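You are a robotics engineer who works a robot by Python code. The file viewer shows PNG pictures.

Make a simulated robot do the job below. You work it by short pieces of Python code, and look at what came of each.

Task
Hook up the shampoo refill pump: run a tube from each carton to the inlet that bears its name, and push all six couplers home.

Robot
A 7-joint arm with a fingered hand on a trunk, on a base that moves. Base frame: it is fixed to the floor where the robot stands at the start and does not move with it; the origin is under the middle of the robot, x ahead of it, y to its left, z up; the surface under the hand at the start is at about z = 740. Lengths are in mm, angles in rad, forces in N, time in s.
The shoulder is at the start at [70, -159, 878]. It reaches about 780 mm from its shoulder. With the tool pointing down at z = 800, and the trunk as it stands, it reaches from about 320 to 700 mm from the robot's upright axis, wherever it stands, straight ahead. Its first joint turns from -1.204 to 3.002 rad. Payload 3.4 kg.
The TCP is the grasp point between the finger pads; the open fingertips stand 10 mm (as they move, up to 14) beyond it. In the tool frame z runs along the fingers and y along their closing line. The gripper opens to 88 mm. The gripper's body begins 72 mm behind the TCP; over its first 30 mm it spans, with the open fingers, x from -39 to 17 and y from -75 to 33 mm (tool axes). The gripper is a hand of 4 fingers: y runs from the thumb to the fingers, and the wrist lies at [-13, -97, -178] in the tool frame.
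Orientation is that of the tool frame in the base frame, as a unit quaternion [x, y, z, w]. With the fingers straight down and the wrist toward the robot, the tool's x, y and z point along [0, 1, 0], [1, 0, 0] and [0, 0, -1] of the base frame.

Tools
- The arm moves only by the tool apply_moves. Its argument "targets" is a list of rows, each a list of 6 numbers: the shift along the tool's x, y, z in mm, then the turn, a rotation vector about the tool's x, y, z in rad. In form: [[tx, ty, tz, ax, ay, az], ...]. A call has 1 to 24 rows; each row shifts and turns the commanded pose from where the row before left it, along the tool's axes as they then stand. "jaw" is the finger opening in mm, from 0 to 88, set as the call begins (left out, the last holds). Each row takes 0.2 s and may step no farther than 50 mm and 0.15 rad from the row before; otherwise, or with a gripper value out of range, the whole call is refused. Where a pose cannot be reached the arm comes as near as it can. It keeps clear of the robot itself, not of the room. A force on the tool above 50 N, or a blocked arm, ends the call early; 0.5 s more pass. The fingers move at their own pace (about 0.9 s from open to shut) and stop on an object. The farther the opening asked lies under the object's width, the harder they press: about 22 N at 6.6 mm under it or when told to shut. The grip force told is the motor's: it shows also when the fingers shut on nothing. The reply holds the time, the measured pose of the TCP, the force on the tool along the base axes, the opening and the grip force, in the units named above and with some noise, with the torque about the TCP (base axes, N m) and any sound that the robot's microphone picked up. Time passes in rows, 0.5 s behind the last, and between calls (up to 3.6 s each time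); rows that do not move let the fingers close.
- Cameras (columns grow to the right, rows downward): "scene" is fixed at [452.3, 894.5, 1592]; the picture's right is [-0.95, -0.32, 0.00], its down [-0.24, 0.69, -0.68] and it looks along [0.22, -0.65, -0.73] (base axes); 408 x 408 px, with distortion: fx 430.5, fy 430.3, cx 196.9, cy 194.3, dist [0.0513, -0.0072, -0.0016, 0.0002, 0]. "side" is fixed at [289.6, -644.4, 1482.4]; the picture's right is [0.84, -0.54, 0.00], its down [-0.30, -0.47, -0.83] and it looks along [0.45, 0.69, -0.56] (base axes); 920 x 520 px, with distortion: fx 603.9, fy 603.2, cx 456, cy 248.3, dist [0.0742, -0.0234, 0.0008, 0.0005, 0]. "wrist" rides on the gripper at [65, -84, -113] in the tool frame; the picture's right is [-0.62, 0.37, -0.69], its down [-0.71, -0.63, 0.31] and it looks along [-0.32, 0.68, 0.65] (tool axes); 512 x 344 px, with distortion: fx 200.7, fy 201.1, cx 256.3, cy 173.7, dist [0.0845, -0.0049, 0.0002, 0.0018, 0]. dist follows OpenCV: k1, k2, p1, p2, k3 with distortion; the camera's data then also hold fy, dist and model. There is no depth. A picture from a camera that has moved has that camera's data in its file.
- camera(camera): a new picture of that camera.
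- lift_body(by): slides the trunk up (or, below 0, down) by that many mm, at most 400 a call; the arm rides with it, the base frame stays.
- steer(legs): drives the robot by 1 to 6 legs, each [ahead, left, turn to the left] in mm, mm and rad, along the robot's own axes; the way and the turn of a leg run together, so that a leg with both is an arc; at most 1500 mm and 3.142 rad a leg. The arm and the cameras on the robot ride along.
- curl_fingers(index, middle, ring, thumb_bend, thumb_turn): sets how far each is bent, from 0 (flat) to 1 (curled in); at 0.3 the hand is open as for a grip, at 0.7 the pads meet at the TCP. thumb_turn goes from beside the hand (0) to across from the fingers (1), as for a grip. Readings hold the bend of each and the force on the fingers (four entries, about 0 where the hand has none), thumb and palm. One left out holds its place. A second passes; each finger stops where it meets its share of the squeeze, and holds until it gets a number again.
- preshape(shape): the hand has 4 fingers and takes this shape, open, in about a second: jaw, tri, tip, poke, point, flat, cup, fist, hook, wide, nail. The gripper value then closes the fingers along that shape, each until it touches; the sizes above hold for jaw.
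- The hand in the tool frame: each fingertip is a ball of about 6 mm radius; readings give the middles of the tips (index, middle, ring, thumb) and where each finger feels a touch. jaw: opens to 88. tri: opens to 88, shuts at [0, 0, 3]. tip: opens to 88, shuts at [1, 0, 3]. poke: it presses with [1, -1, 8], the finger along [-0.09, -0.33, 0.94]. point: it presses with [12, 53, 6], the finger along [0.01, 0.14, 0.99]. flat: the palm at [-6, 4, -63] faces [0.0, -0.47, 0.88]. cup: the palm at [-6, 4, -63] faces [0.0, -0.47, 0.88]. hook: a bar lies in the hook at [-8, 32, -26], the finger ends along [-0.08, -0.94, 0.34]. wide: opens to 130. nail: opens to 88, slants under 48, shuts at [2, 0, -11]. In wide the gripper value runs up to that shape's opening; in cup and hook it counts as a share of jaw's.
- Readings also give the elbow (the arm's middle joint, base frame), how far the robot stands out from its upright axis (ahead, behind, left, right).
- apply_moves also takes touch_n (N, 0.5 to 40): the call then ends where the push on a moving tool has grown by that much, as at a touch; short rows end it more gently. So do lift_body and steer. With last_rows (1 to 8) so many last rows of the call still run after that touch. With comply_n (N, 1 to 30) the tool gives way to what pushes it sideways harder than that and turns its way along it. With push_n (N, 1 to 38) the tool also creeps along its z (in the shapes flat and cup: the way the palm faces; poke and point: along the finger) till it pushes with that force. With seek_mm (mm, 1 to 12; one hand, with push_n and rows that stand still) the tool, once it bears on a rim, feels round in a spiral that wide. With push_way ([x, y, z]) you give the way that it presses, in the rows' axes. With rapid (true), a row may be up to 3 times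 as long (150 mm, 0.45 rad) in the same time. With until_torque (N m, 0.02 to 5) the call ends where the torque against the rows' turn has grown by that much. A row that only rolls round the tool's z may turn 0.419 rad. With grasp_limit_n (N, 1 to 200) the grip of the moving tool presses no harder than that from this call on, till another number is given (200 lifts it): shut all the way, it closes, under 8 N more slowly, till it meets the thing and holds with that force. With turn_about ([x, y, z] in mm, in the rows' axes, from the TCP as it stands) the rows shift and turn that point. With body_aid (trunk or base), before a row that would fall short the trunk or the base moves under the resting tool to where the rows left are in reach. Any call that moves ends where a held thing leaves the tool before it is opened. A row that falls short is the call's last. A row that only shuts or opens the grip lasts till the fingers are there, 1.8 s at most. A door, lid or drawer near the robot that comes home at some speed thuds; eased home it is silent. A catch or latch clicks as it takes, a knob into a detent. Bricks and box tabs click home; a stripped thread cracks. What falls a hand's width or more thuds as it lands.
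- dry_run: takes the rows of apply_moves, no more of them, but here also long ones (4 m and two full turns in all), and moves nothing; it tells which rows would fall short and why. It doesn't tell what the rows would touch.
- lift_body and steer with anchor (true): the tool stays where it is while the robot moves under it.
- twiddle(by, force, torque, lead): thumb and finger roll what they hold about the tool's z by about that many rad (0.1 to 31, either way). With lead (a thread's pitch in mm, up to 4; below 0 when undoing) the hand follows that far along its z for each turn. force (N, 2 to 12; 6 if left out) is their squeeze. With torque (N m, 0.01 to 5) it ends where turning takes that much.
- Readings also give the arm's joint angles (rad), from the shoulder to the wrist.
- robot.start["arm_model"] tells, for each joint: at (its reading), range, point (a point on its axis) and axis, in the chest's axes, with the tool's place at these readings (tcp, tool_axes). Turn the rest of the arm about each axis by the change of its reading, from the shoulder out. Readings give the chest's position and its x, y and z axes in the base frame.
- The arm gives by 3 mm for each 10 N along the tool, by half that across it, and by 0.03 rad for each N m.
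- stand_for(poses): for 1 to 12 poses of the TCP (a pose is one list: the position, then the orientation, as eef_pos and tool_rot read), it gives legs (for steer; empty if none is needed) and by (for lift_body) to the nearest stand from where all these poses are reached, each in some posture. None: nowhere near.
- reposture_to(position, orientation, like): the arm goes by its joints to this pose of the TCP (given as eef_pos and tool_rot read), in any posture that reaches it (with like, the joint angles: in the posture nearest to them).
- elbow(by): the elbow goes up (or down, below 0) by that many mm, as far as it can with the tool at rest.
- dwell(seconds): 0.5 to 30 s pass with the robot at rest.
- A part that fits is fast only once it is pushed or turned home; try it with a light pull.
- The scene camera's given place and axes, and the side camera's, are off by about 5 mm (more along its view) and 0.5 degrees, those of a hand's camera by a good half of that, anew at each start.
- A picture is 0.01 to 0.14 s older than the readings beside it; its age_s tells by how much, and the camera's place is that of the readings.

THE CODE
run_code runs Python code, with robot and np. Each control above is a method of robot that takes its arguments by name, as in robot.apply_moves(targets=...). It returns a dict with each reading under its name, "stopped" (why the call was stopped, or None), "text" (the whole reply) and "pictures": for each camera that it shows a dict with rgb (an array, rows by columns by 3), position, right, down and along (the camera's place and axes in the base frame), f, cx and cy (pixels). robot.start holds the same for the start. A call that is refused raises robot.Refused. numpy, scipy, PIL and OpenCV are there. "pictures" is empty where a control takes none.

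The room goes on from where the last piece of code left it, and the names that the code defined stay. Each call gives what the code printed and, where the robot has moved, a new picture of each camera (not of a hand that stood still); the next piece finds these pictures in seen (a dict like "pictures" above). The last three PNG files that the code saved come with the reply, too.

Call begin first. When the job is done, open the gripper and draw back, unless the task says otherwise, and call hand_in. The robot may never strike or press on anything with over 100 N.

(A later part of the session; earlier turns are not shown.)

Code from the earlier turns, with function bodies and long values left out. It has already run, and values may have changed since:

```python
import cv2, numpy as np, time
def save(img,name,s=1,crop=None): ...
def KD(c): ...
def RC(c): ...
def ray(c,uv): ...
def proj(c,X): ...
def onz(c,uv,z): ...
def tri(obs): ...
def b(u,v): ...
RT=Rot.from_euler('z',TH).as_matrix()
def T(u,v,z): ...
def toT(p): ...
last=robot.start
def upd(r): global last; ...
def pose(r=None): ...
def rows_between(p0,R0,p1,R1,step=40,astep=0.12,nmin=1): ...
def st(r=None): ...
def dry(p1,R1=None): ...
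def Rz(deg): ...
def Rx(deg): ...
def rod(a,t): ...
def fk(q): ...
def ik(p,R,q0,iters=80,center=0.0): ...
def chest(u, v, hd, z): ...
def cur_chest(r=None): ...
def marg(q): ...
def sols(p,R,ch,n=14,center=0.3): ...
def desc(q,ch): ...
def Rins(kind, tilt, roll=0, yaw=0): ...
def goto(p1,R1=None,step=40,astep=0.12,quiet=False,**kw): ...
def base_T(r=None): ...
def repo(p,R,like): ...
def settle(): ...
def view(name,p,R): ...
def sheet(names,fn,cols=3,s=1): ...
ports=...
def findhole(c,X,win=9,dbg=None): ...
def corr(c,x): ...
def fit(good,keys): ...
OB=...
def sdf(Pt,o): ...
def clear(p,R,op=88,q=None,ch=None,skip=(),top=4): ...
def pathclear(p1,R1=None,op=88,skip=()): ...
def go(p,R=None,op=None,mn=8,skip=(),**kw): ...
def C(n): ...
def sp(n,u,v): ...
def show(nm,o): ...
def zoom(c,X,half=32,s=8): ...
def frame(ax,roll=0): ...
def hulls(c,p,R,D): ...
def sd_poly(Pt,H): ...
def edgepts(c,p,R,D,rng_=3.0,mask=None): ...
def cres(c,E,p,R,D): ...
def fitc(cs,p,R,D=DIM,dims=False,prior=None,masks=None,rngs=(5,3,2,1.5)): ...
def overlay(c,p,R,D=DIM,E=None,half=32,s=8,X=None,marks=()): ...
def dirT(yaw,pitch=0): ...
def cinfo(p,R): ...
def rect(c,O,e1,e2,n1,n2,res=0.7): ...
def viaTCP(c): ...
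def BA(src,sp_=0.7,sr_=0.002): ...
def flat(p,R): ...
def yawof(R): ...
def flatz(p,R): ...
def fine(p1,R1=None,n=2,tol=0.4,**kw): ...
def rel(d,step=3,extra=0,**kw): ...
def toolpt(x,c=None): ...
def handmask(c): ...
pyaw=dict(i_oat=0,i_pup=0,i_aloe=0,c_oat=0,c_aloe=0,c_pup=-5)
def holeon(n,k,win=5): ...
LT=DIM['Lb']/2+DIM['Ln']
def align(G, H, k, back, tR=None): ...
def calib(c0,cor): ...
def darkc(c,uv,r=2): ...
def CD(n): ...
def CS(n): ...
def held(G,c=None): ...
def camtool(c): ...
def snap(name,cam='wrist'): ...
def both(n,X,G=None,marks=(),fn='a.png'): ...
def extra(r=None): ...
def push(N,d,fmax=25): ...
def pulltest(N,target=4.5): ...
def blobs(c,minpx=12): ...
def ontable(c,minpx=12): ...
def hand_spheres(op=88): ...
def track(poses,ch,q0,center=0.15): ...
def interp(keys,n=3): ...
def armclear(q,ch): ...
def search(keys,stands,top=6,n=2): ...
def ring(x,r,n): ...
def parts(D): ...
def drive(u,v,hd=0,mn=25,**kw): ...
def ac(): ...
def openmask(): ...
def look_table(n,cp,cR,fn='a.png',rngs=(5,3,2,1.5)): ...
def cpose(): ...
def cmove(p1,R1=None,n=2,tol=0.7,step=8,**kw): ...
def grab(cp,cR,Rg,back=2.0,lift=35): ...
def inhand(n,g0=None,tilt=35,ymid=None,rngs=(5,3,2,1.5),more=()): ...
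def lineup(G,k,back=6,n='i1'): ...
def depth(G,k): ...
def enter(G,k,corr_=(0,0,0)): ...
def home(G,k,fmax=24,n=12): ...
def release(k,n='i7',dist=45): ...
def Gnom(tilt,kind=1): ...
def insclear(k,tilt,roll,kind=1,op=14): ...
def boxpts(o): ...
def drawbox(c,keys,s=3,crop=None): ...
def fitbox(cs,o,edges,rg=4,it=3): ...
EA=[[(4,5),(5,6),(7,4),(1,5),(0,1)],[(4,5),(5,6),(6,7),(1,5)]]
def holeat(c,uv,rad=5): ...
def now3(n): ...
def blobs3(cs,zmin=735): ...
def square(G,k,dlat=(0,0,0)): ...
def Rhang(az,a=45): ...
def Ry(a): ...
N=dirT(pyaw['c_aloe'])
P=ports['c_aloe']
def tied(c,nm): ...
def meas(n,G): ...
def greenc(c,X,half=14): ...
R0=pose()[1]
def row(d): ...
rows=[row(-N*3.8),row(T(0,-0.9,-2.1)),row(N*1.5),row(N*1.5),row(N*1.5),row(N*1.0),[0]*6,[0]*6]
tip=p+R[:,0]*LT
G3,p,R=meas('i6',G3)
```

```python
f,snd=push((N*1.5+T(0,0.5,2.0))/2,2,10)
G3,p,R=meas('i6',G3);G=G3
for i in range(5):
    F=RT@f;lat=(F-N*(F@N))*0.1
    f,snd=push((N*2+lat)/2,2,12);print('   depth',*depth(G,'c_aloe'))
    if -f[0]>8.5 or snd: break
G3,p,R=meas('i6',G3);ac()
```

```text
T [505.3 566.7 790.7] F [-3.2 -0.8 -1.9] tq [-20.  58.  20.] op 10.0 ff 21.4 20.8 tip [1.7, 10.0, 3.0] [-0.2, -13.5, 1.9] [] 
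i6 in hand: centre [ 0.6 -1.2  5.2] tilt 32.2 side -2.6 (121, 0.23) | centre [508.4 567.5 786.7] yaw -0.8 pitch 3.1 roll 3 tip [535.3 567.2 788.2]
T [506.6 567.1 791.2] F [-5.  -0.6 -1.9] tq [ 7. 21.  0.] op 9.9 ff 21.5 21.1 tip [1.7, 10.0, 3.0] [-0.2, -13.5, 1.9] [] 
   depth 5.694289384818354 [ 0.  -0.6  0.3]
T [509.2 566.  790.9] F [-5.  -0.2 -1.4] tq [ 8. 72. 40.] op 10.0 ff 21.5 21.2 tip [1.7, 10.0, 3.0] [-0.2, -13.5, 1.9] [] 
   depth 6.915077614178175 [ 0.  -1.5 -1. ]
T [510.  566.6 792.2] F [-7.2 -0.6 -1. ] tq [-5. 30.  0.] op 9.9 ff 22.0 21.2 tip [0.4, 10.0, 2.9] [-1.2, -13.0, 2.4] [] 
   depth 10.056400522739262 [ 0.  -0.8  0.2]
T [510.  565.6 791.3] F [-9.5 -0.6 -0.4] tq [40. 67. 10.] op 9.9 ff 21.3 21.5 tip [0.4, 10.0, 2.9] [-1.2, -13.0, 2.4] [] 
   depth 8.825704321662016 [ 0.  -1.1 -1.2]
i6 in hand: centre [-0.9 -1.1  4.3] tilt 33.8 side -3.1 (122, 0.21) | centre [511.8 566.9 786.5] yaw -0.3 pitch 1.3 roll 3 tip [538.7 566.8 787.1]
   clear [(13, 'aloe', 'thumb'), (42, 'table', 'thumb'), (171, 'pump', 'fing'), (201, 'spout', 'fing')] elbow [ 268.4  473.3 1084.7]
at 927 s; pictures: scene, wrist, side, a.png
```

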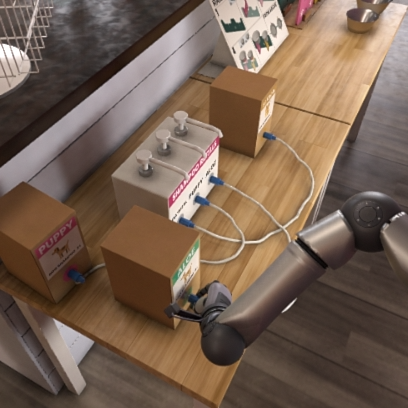

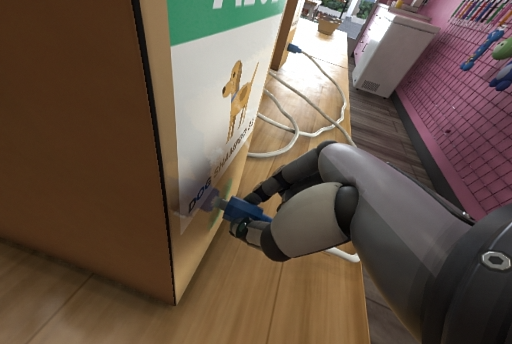

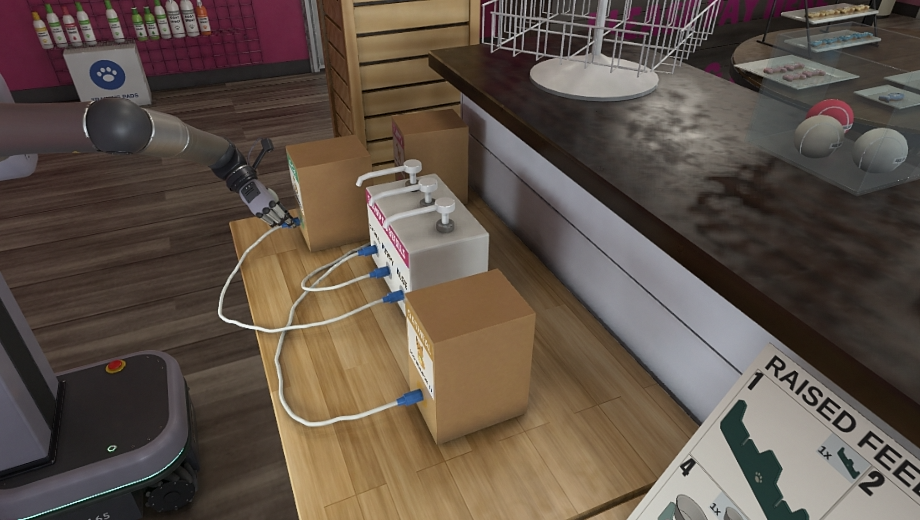

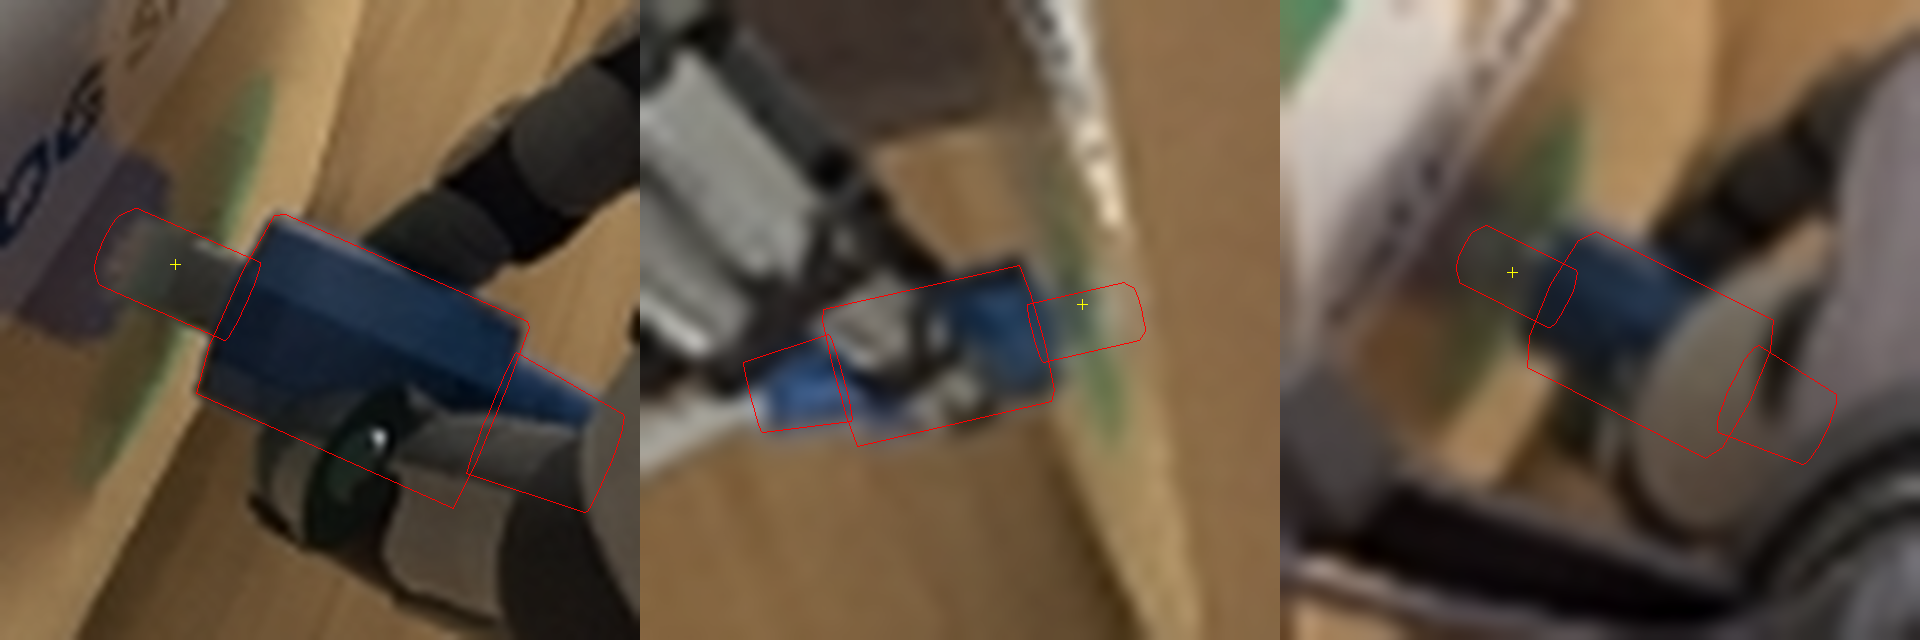

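```python
R0=pose()[1]
upd(robot.apply_moves(targets=[row(N*7)]+[[0]*6]*3));st();extra()
print(depth(G,'c_aloe'));ac()
both('i8',P-N*12,G,marks=[P])
```

```text
t 927.8 T [517.5 566.1 792. ] F_T [-10.5   0.1  -1.7] tq [  5.  31. -10.] open 10.0 gf 22.3 stop None q [1.754, 0.565, 0.915, 1.714, 0.904, 1.559, -0.01]
   | mean force: [-9.58, 1.55, -0.98] ; finger forces: [21.3, 0.0, 0.0, 0.0, 21.2, 0.1] ; fingertips: [[0.4, 10.0, 2.9], [-8.1, -0.6, -49.1], [-20.6, -3.4, -55.3], [-0.5, -12.8, 1.9]] ; touch: [[-0.5, 8.2, 3.6], -, -, [-0.1, -10.2, 2.3]]
(np.float64(15.930893170958031), array([ 0. , -0.1,  0.3]))
   clear [(5, 'aloe', 'thumb'), (43, 'table', 'thumb'), (165, 'pump', 'fing'), (196, 'spout', 'fing')] elbow [ 268.8  475.6 1078.4]
at 928 s; pictures: scene, wrist, side, a.png
```

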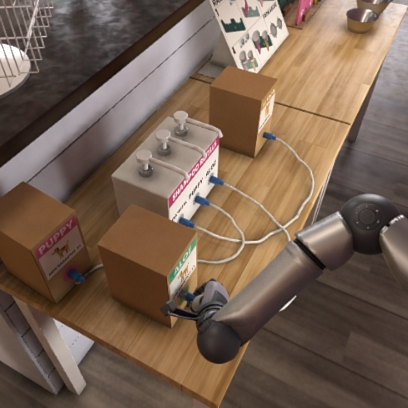

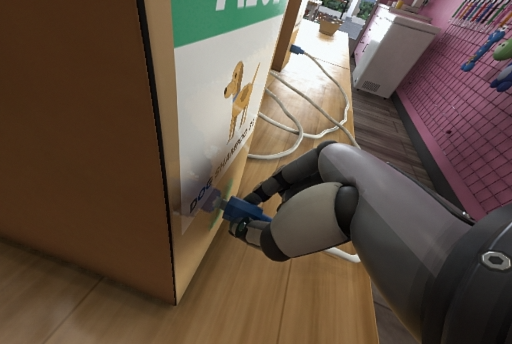

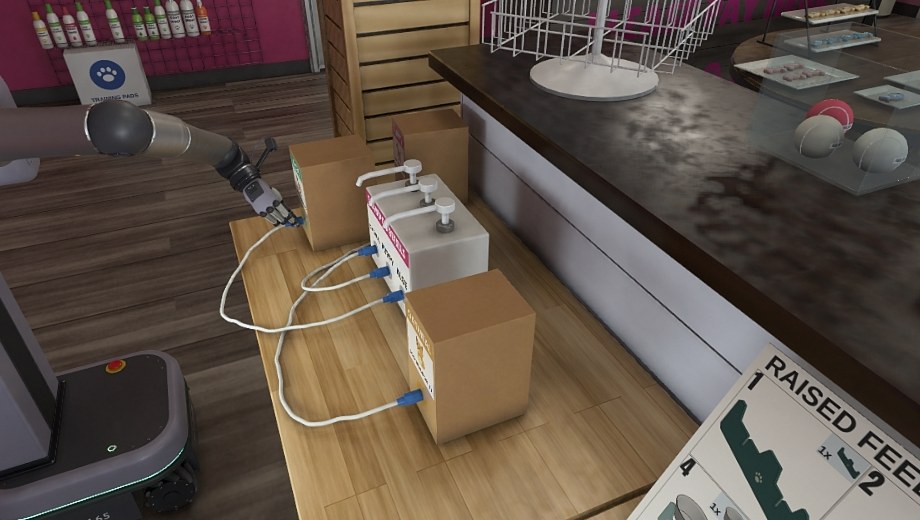

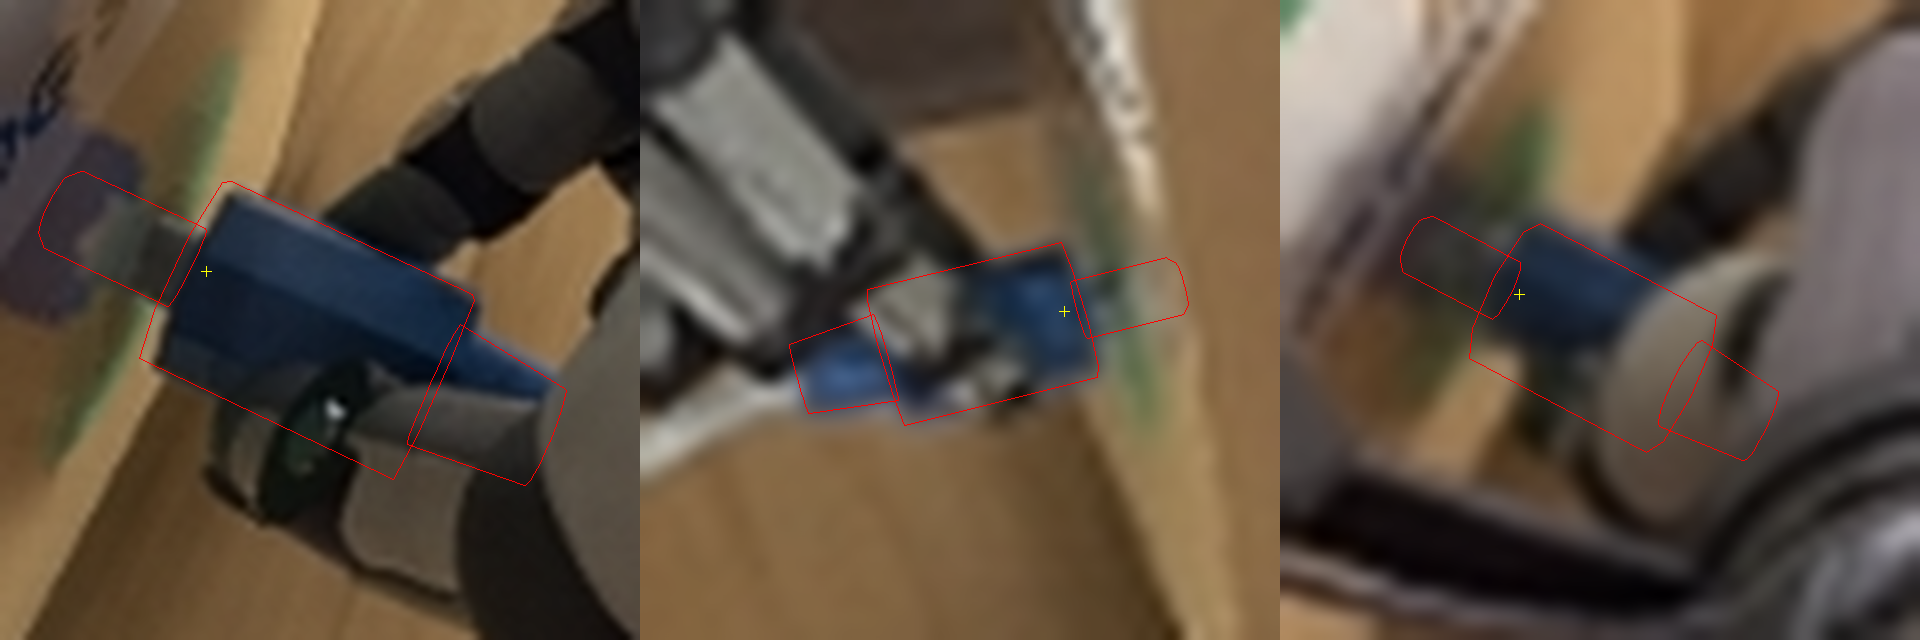

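```python
print(EA)
d,s=CD('i8s'),CS('i8c')
o=fitbox([d,s],[613]+list(OB['aloe'][1:]),EA);print(o)
save(np.hstack([zoom(s,T(700,560,790),60,6)[0],zoom(d,T(660,540,820),60,6)[0]]),'a.png')
```

```text
[[(4, 5), (5, 6), (7, 4), (1, 5), (0, 1)], [(4, 5), (5, 6), (6, 7), (1, 5)]]
box [613.1 566.5   0. ] 129 0.26
[613.1199510725239, 566.5482414541937, 74.0, 57.0, 740.0, 941.0, 0.04407998091153614]
at 928 s; pictures: a.png
```

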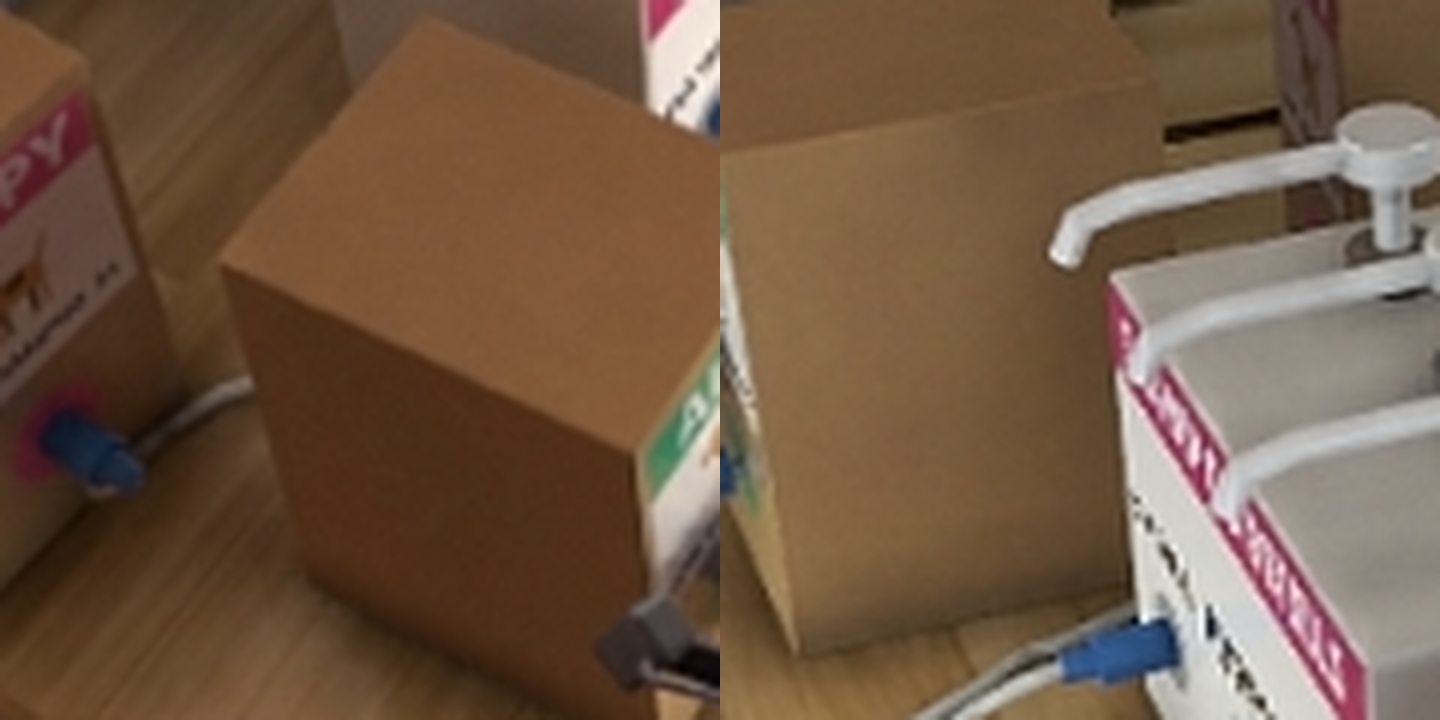

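```python
OB['aloe']=o;P=ports['c_aloe']=T(538.6,567.7,789.2)
rel(-N*8,step=2,extra=2);st();extra();print(depth(G,'c_aloe'))
R0=pose()[1]
upd(robot.apply_moves(targets=[row(N*26)]+[[0]*6]*3,rapid=True));st();extra()
print(depth(G,'c_aloe'))
both('i8',P+N*0,G,marks=[P])
o=fitbox([CD('i8s'),CS('i8c')],[625]+list(OB['aloe'][1:]),EA)
```

```text
t 929.1 T [516.  567.2 791.9] F_T [ 2.7 -0.5 -0.6] tq [ 7. 21. 50.] open 10.0 gf 22.0 stop None q [1.761, 0.574, 0.909, 1.74, 0.895, 1.566, 0.007]
   | mean force: [1.8, 0.09, -1.02] ; finger forces: [20.0, 0.1, 0.0, 0.1, 20.4, 0.0] ; fingertips: [[1.0, 10.1, 2.9], [-8.1, -0.6, -49.1], [-20.6, -3.4, -55.3], [0.9, -13.2, 2.1]] ; touch: [[1.5, 7.9, 3.6], -, -, [2.0, -10.3, 2.1]]
(np.float64(7.605391043968364), array([ 0. , -0.2, -0.7]))
t 930.0 T [536.1 565.5 792.3] F_T [-8.9  1.2 -1.2] tq [40. 67. 30.] open 10.0 gf 21.6 stop None q [1.745, 0.538, 0.918, 1.632, 0.915, 1.522, -0.052]
   | mean force: [-8.57, 1.89, -0.86] ; finger forces: [21.1, 0.0, 0.0, 0.1, 21.8, 0.0] ; fingertips: [[0.6, 9.8, 2.8], [-8.1, -0.6, -49.1], [-20.6, -3.4, -55.3], [0.0, -13.4, 1.9]] ; touch: [[0.9, 8.1, 3.0], -, -, [0.7, -11.1, 1.6]]
(np.float64(27.257318300393088), array([ 0. , -3.8, -0.5]))
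box [629.1 565.6   0.6] 123 0.25
at 930 s; pictures: scene, wrist, side, a.png
```

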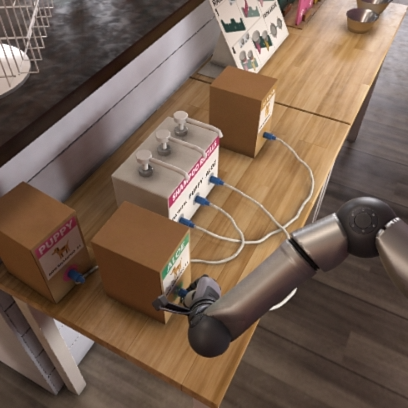

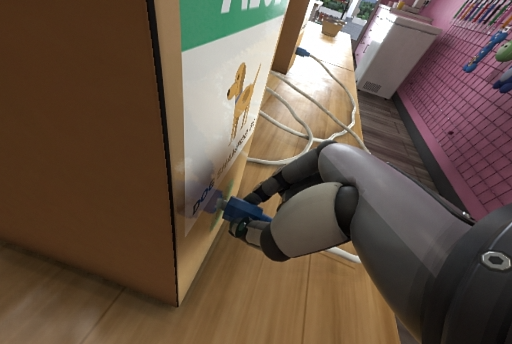

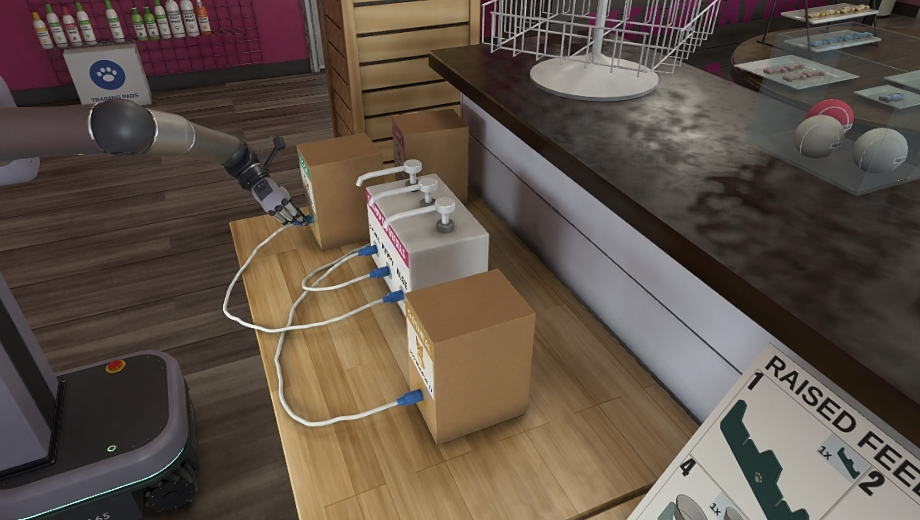

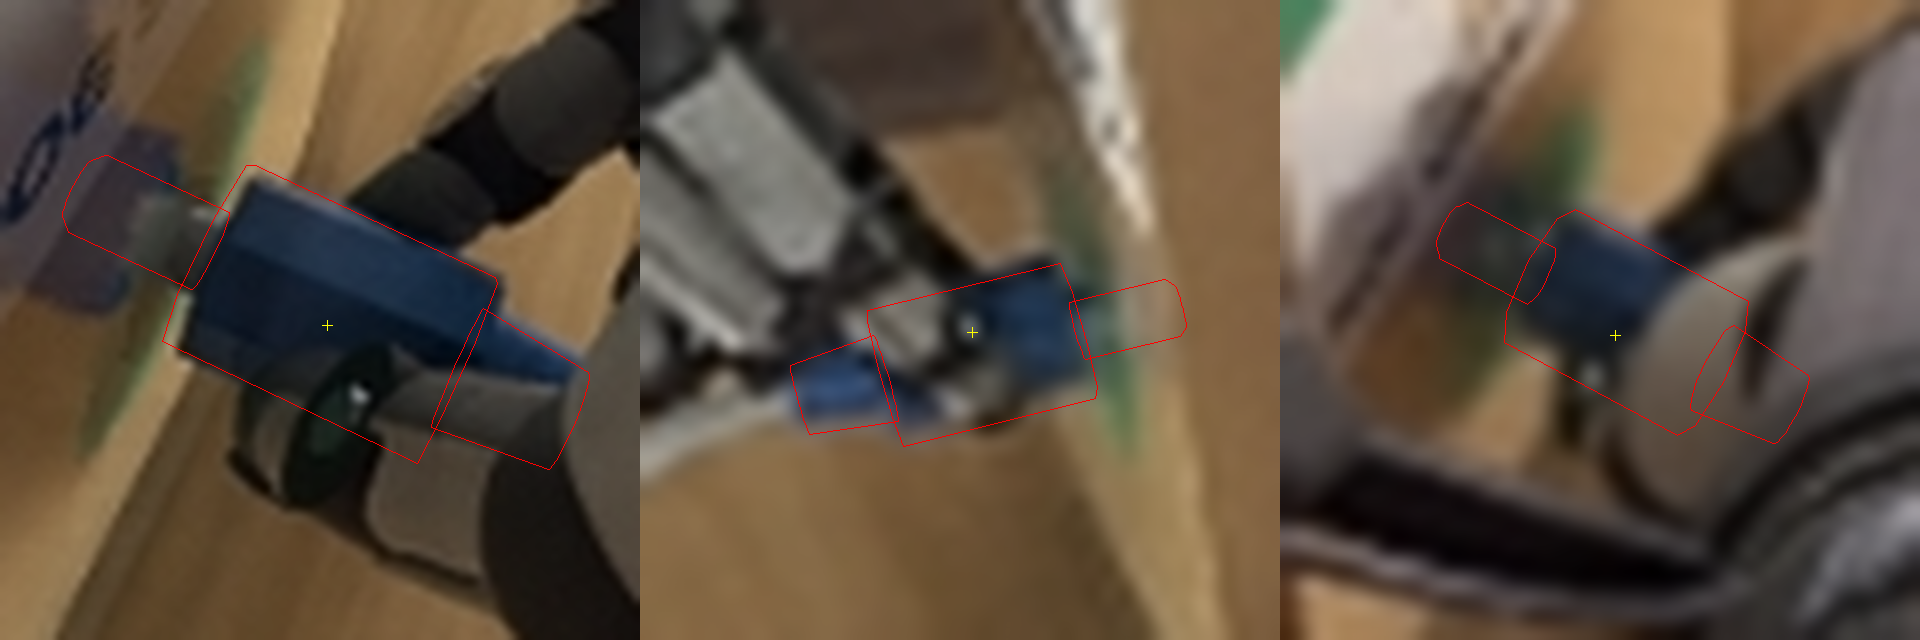

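```python
OB['aloe']=o;P=ports['c_aloe']=T(554.6,566.0,789.2);pyaw['c_aloe']=0.6;N=dirT(0.6)
f,snd=push(T(0,0.8,-1.5),1,12)
for i in range(4):
    if f[2]>5: break
    f,snd=push(T(0,f[1]*0.3,-1.3),1,12)
both('i8',P-N*12)
```

```text
T [535.9 564.9 791. ] F [-9.5 -1.8  2.6] tq [28. 76. 20.] op 10.0 ff 22.6 20.6 tip [0.2, 10.4, 3.1] [0.0, -13.4, 1.9] [] 
T [536.  565.2 790.6] F [-9.9 -2.1  4.3] tq [ 2. 51. 20.] op 10.1 ff 23.0 20.9 tip [0.2, 10.4, 3.1] [0.0, -13.4, 1.9] [] 
T [535.8 565.1 790.5] F [-9.3 -1.5  4.5] tq [-13.  18.  20.] op 10.1 ff 22.7 21.1 tip [0.2, 10.4, 3.1] [0.0, -13.4, 1.9] [] 
T [535.1 565.3 791. ] F [-9.3 -0.5  7.3] tq [-16.  38.  20.] op 10.3 ff 22.5 22.0 tip [0.2, 10.4, 3.1] [1.6, -12.3, 2.5] []
at 935 s; pictures: scene, wrist, side, a.png
```

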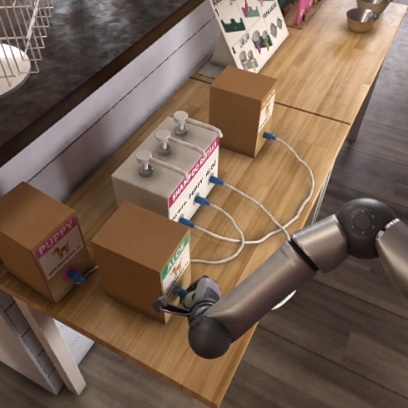

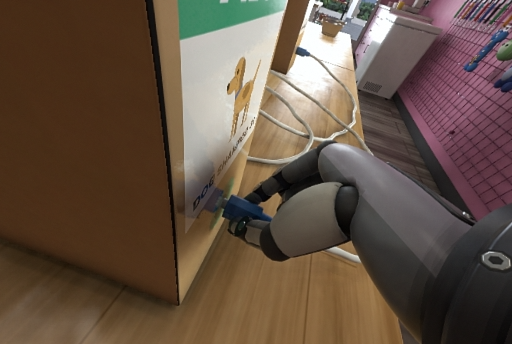

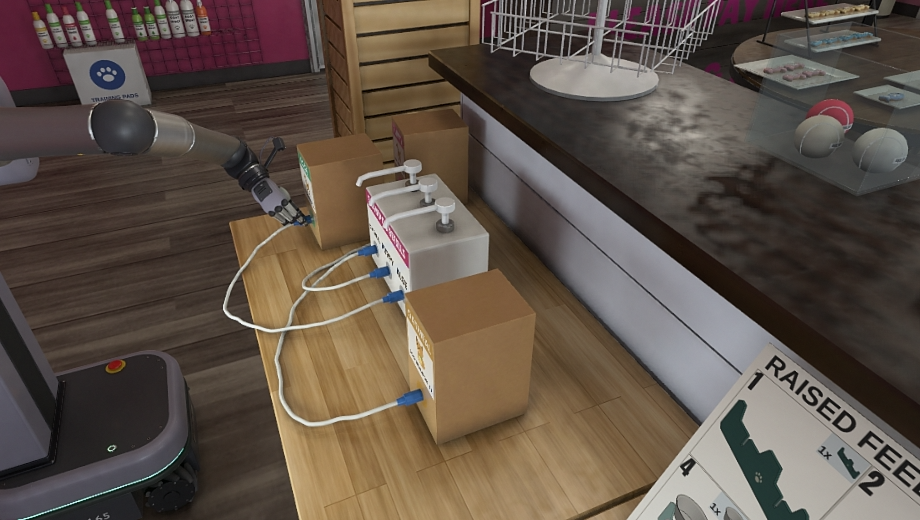

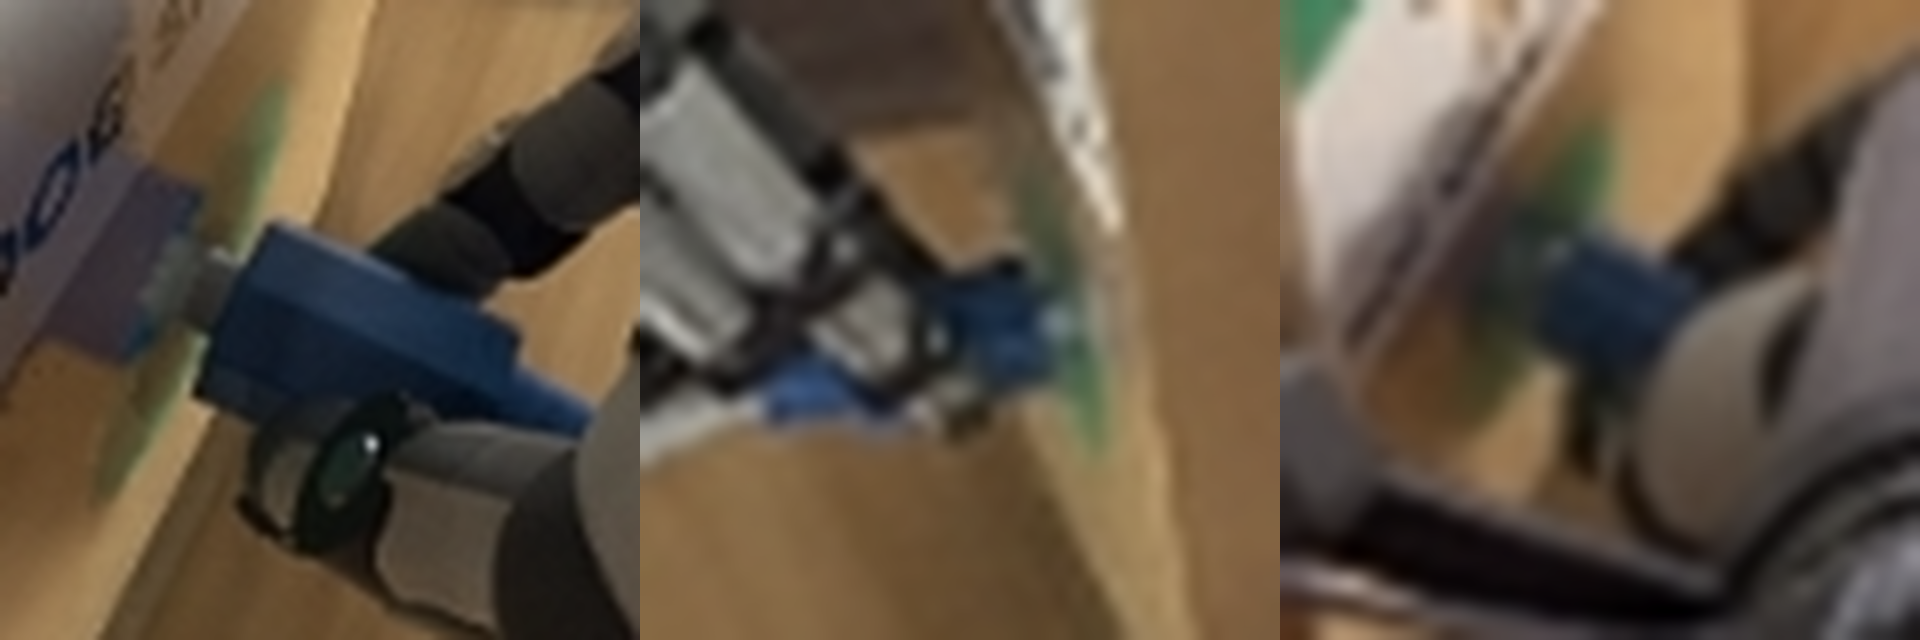

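```python
for i in range(4):
    lat=T(0,f[1]*0.25,(f[2]-8)*0.3)
    f,snd=push((N*2+lat)/2,2,15);print('   depth',*depth(G,'c_aloe'))
    if snd or -f[0]>21: break
both('i8',P-N*12)
o=fitbox([CD('i8s'),CS('i8c')],OB['aloe'],EA)
```

```text
T [536.3 564.2 790.2] F [-12.8   0.    7.5] tq [-1. 71. 60.] op 10.3 ff 22.7 22.4 tip [0.2, 10.4, 3.1] [0.0, -13.5, 2.3] [] 
   depth 11.315997984937463 [ 0.  -1.1 -1.1]
T [537.7 565.5 790.9] F [-15.5   0.4   7.5] tq [ 41.  57. -20.] op 10.4 ff 22.8 23.0 tip [0.2, 10.4, 3.1] [-1.3, -13.1, 1.1] [] 
   depth 12.611814666919193 [ 0.  -1.4 -1. ]
T [538.  565.9 791.3] F [-16.4  -1.1   7.7] tq [ 72.  52. -60.] op 10.8 ff 23.3 22.5 tip [0.2, 10.4, 3.1] [-1.9, -11.8, 1.2] [] 
   depth 14.495886923707515 [ 0.  -1.  -0.7]
T [540.7 565.1 790.5] F [-15.3  -0.8   7.7] tq [ 30.   5. -90.] op 10.8 ff 23.6 22.3 tip [0.2, 10.4, 3.1] [-2.8, -11.7, 1.3] [] 
   depth 17.876354347181113 [ 0.  -1.5 -1.5]
box [631.  565.9   0.8] 123 0.24
at 940 s; pictures: scene, wrist, side, a.png
```

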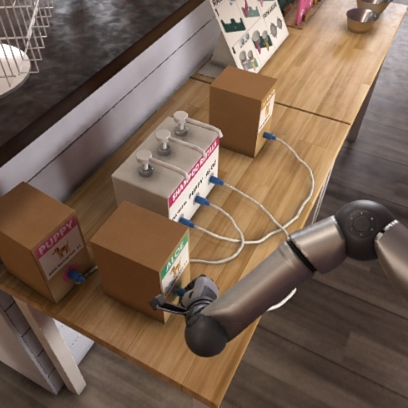

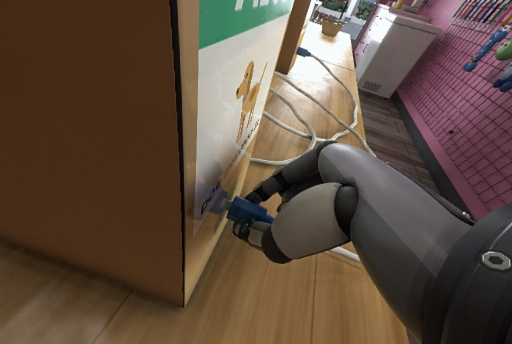

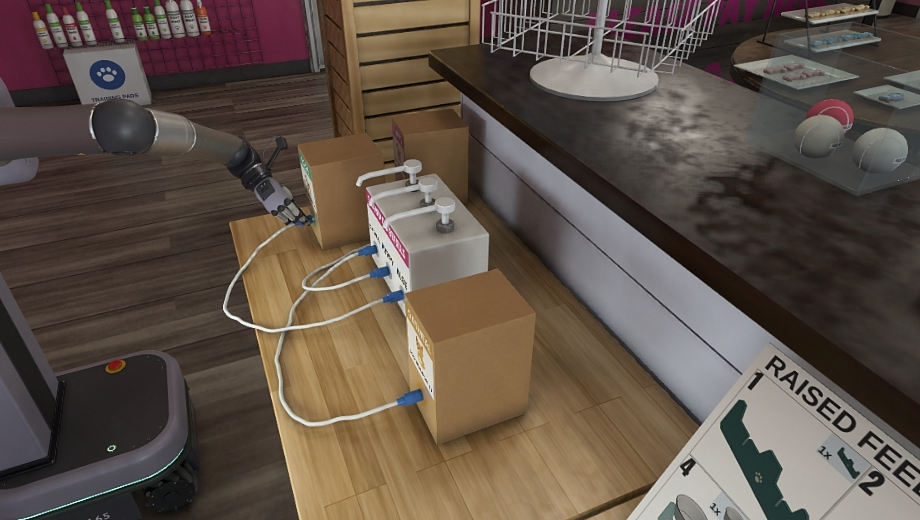

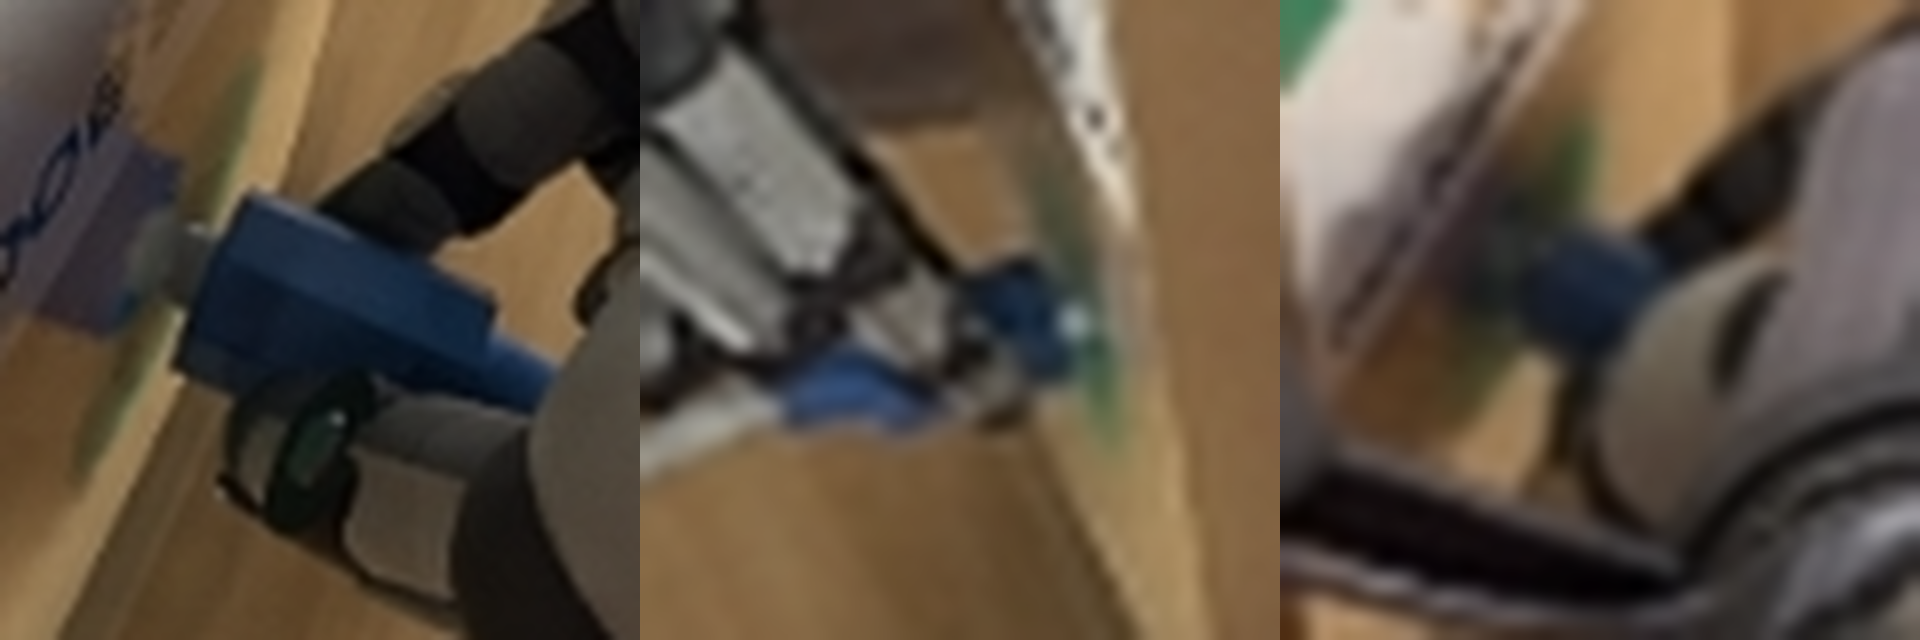

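```python
OB['aloe']=o;P=ports['c_aloe']=T(556.5,566.0,789.2);pyaw['c_aloe']=0.8;N=dirT(0.8)
f,snd=push(T(-3,0,2.0),1,15)
for i in range(4):
    d_=T(np.clip((f[0]+8)*0.4,-2,2),f[1]*0.3,(f[2]+0.5)*0.3)
    if np.linalg.norm(d_)<0.35: break
    f,snd=push(d_,1,15)
G3,p,R=meas('i6',G3);print(last['fingertips'],toT(P));ac()
```

```text
T [540.3 565.  790.6] F [-12.   -1.1   6.2] tq [ 17.  23. -60.] op 10.8 ff 23.2 22.1 tip [0.2, 10.4, 3.1] [-1.5, -11.5, 1.2] [] 
T [539.3 565.4 791.3] F [-8.4 -0.5  3.1] tq [ 31.  -5. -30.] op 10.8 ff 22.4 22.0 tip [0.2, 10.4, 3.1] [-1.5, -11.5, 1.2] [] 
T [539.6 565.1 791.7] F [-9.   0.7  1.6] tq [ 18.  74. -40.] op 10.8 ff 21.2 22.3 tip [0.2, 10.4, 3.1] [-1.5, -11.5, 1.2] [] 
T [540.2 565.7 792. ] F [-6.9  0.3 -0.2] tq [ 23.  44. -20.] op 10.8 ff 21.4 21.7 tip [0.2, 10.4, 3.1] [-1.5, -11.5, 1.2] [] 
T [540.2 565.6 792. ] F [-7.2  0.3 -0.1] tq [-10.  59. -90.] op 10.8 ff 21.4 21.7 tip [0.2, 10.4, 3.1] [-1.5, -11.5, 1.2] [] 
i6 in hand: centre [-1.8 -0.5  3.1] tilt 30.9 side -6.6 (98, 0.16) | centre [540.6 564.2 787.6] yaw 3.2 pitch 4.0 roll 4 tip [567.5 565.7 789.5]
[[0.2, 10.4, 3.1], [-8.1, -0.6, -49.1], [-20.6, -3.4, -55.3], [-1.5, -11.5, 1.2]] [556.5 566.  789.2]
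   clear [(7, 'aloe', 'thumb'), (43, 'table', 'thumb'), (147, 'pump', 'fing'), (183, 'spout', 'fing')] elbow [ 271.6  484.8 1081.9]
at 946 s; pictures: scene, wrist, side, a.png
```

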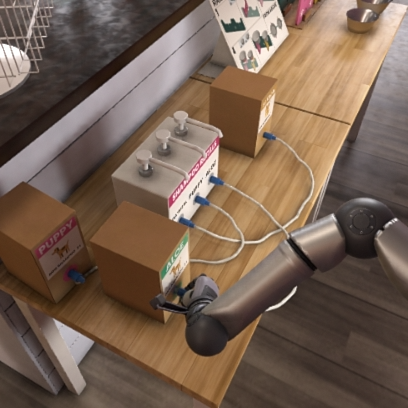

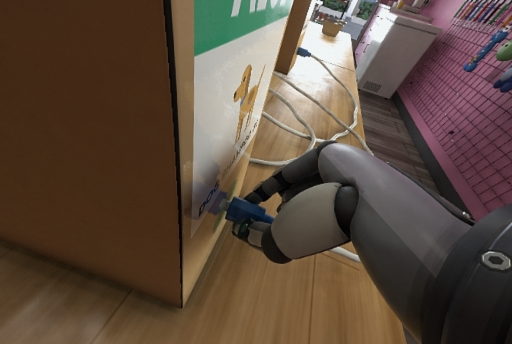

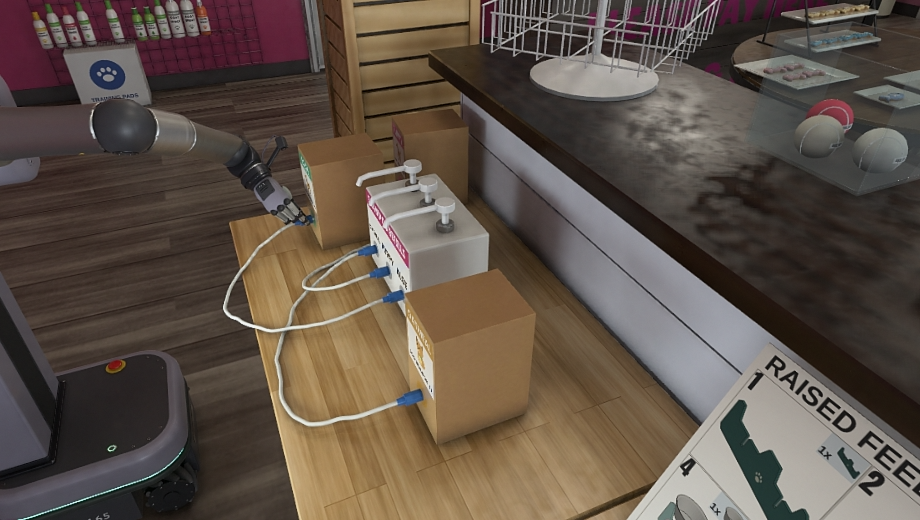

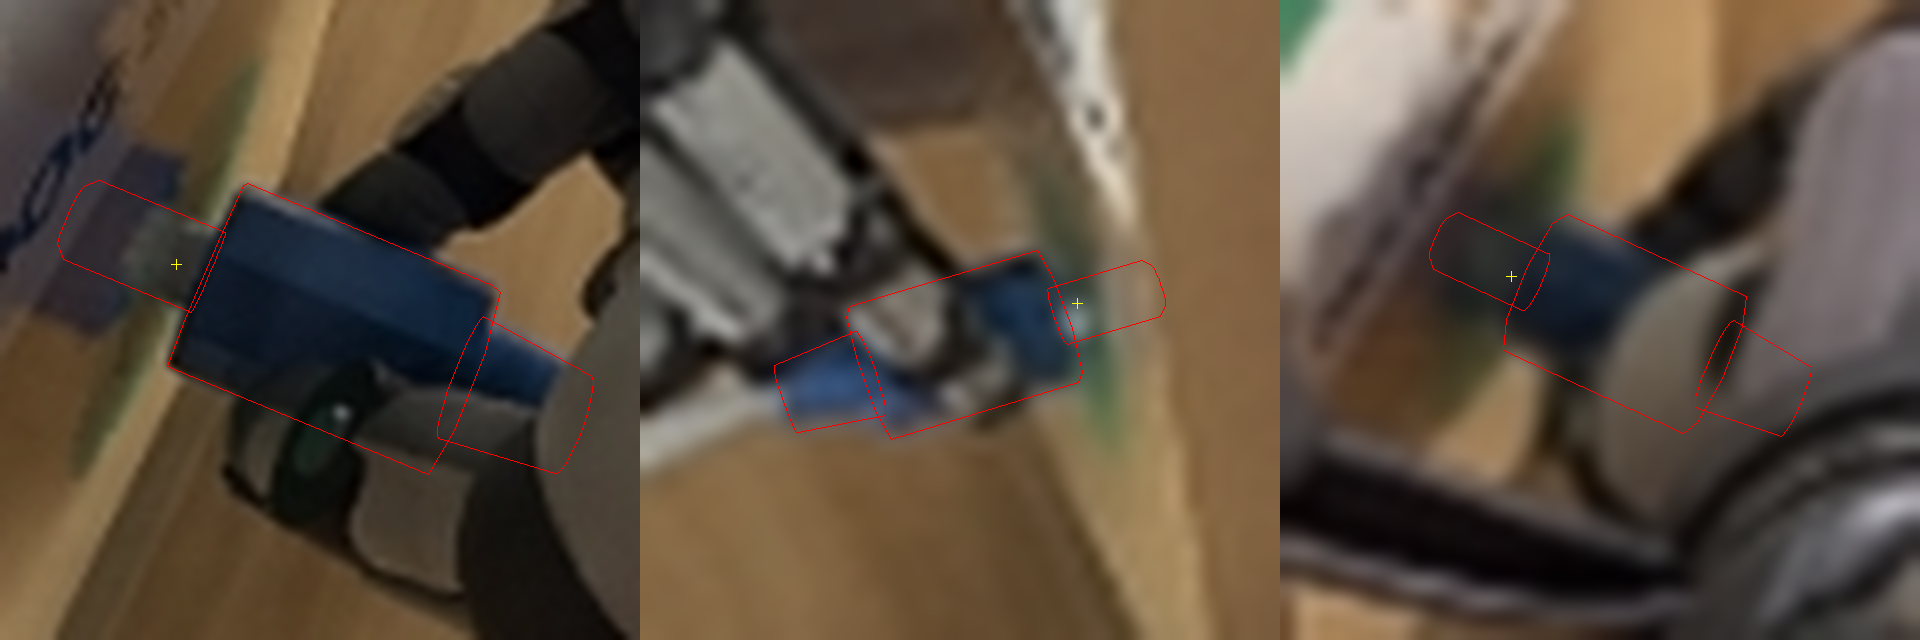

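```python
G=G3
for i in range(4):
    lat=T(0,f[1]*0.25,(f[2]+0.3)*0.25)
    f,snd=push((N*1.7+lat)/1.7,1.7,15);print('   depth',*depth(G,'c_aloe'))
    if snd: break
both('i8',P-N*12)
o=fitbox([CD('i8s'),CS('i8c')],OB['aloe'],EA)
```

```text
T [541.1 566.1 793.4] F [-9.7  0.1  0.1] tq [ 38.  77. -80.] op 10.8 ff 21.5 21.7 tip [0.2, 10.4, 3.1] [-2.8, -12.6, 0.8] [] 
   depth 10.816455370154502 [ 0.  -0.1  0.9]
T [540.7 565.2 792.8] F [-11.8  -1.    0.1] tq [  28.   15. -100.] op 10.8 ff 21.9 21.3 tip [0.2, 10.4, 3.1] [-2.8, -12.6, 0.8] [] 
   depth 11.705176820485528 [ 0.  -0.9  1. ]
T [542.3 564.6 791.7] F [-12.5  -1.6   0.9] tq [ -15.   28. -100.] op 10.8 ff 22.2 21.2 tip [0.2, 10.4, 3.1] [-2.8, -12.6, 0.8] [] 
   depth 12.890923186785562 [ 0.  -0.6  1.3]
T [543.4 564.1 792. ] F [-12.3  -0.6   0.1] tq [ 23.  44. -50.] op 10.8 ff 21.7 21.6 tip [0.2, 10.4, 3.1] [-4.3, -11.9, 1.4] ['heard: snap'] 
   depth 14.4968089654153 [ 0.  -0.3  1.8]
box [631.1 565.7   0.7] 120 0.25
at 950 s; pictures: scene, wrist, side, a.png
```

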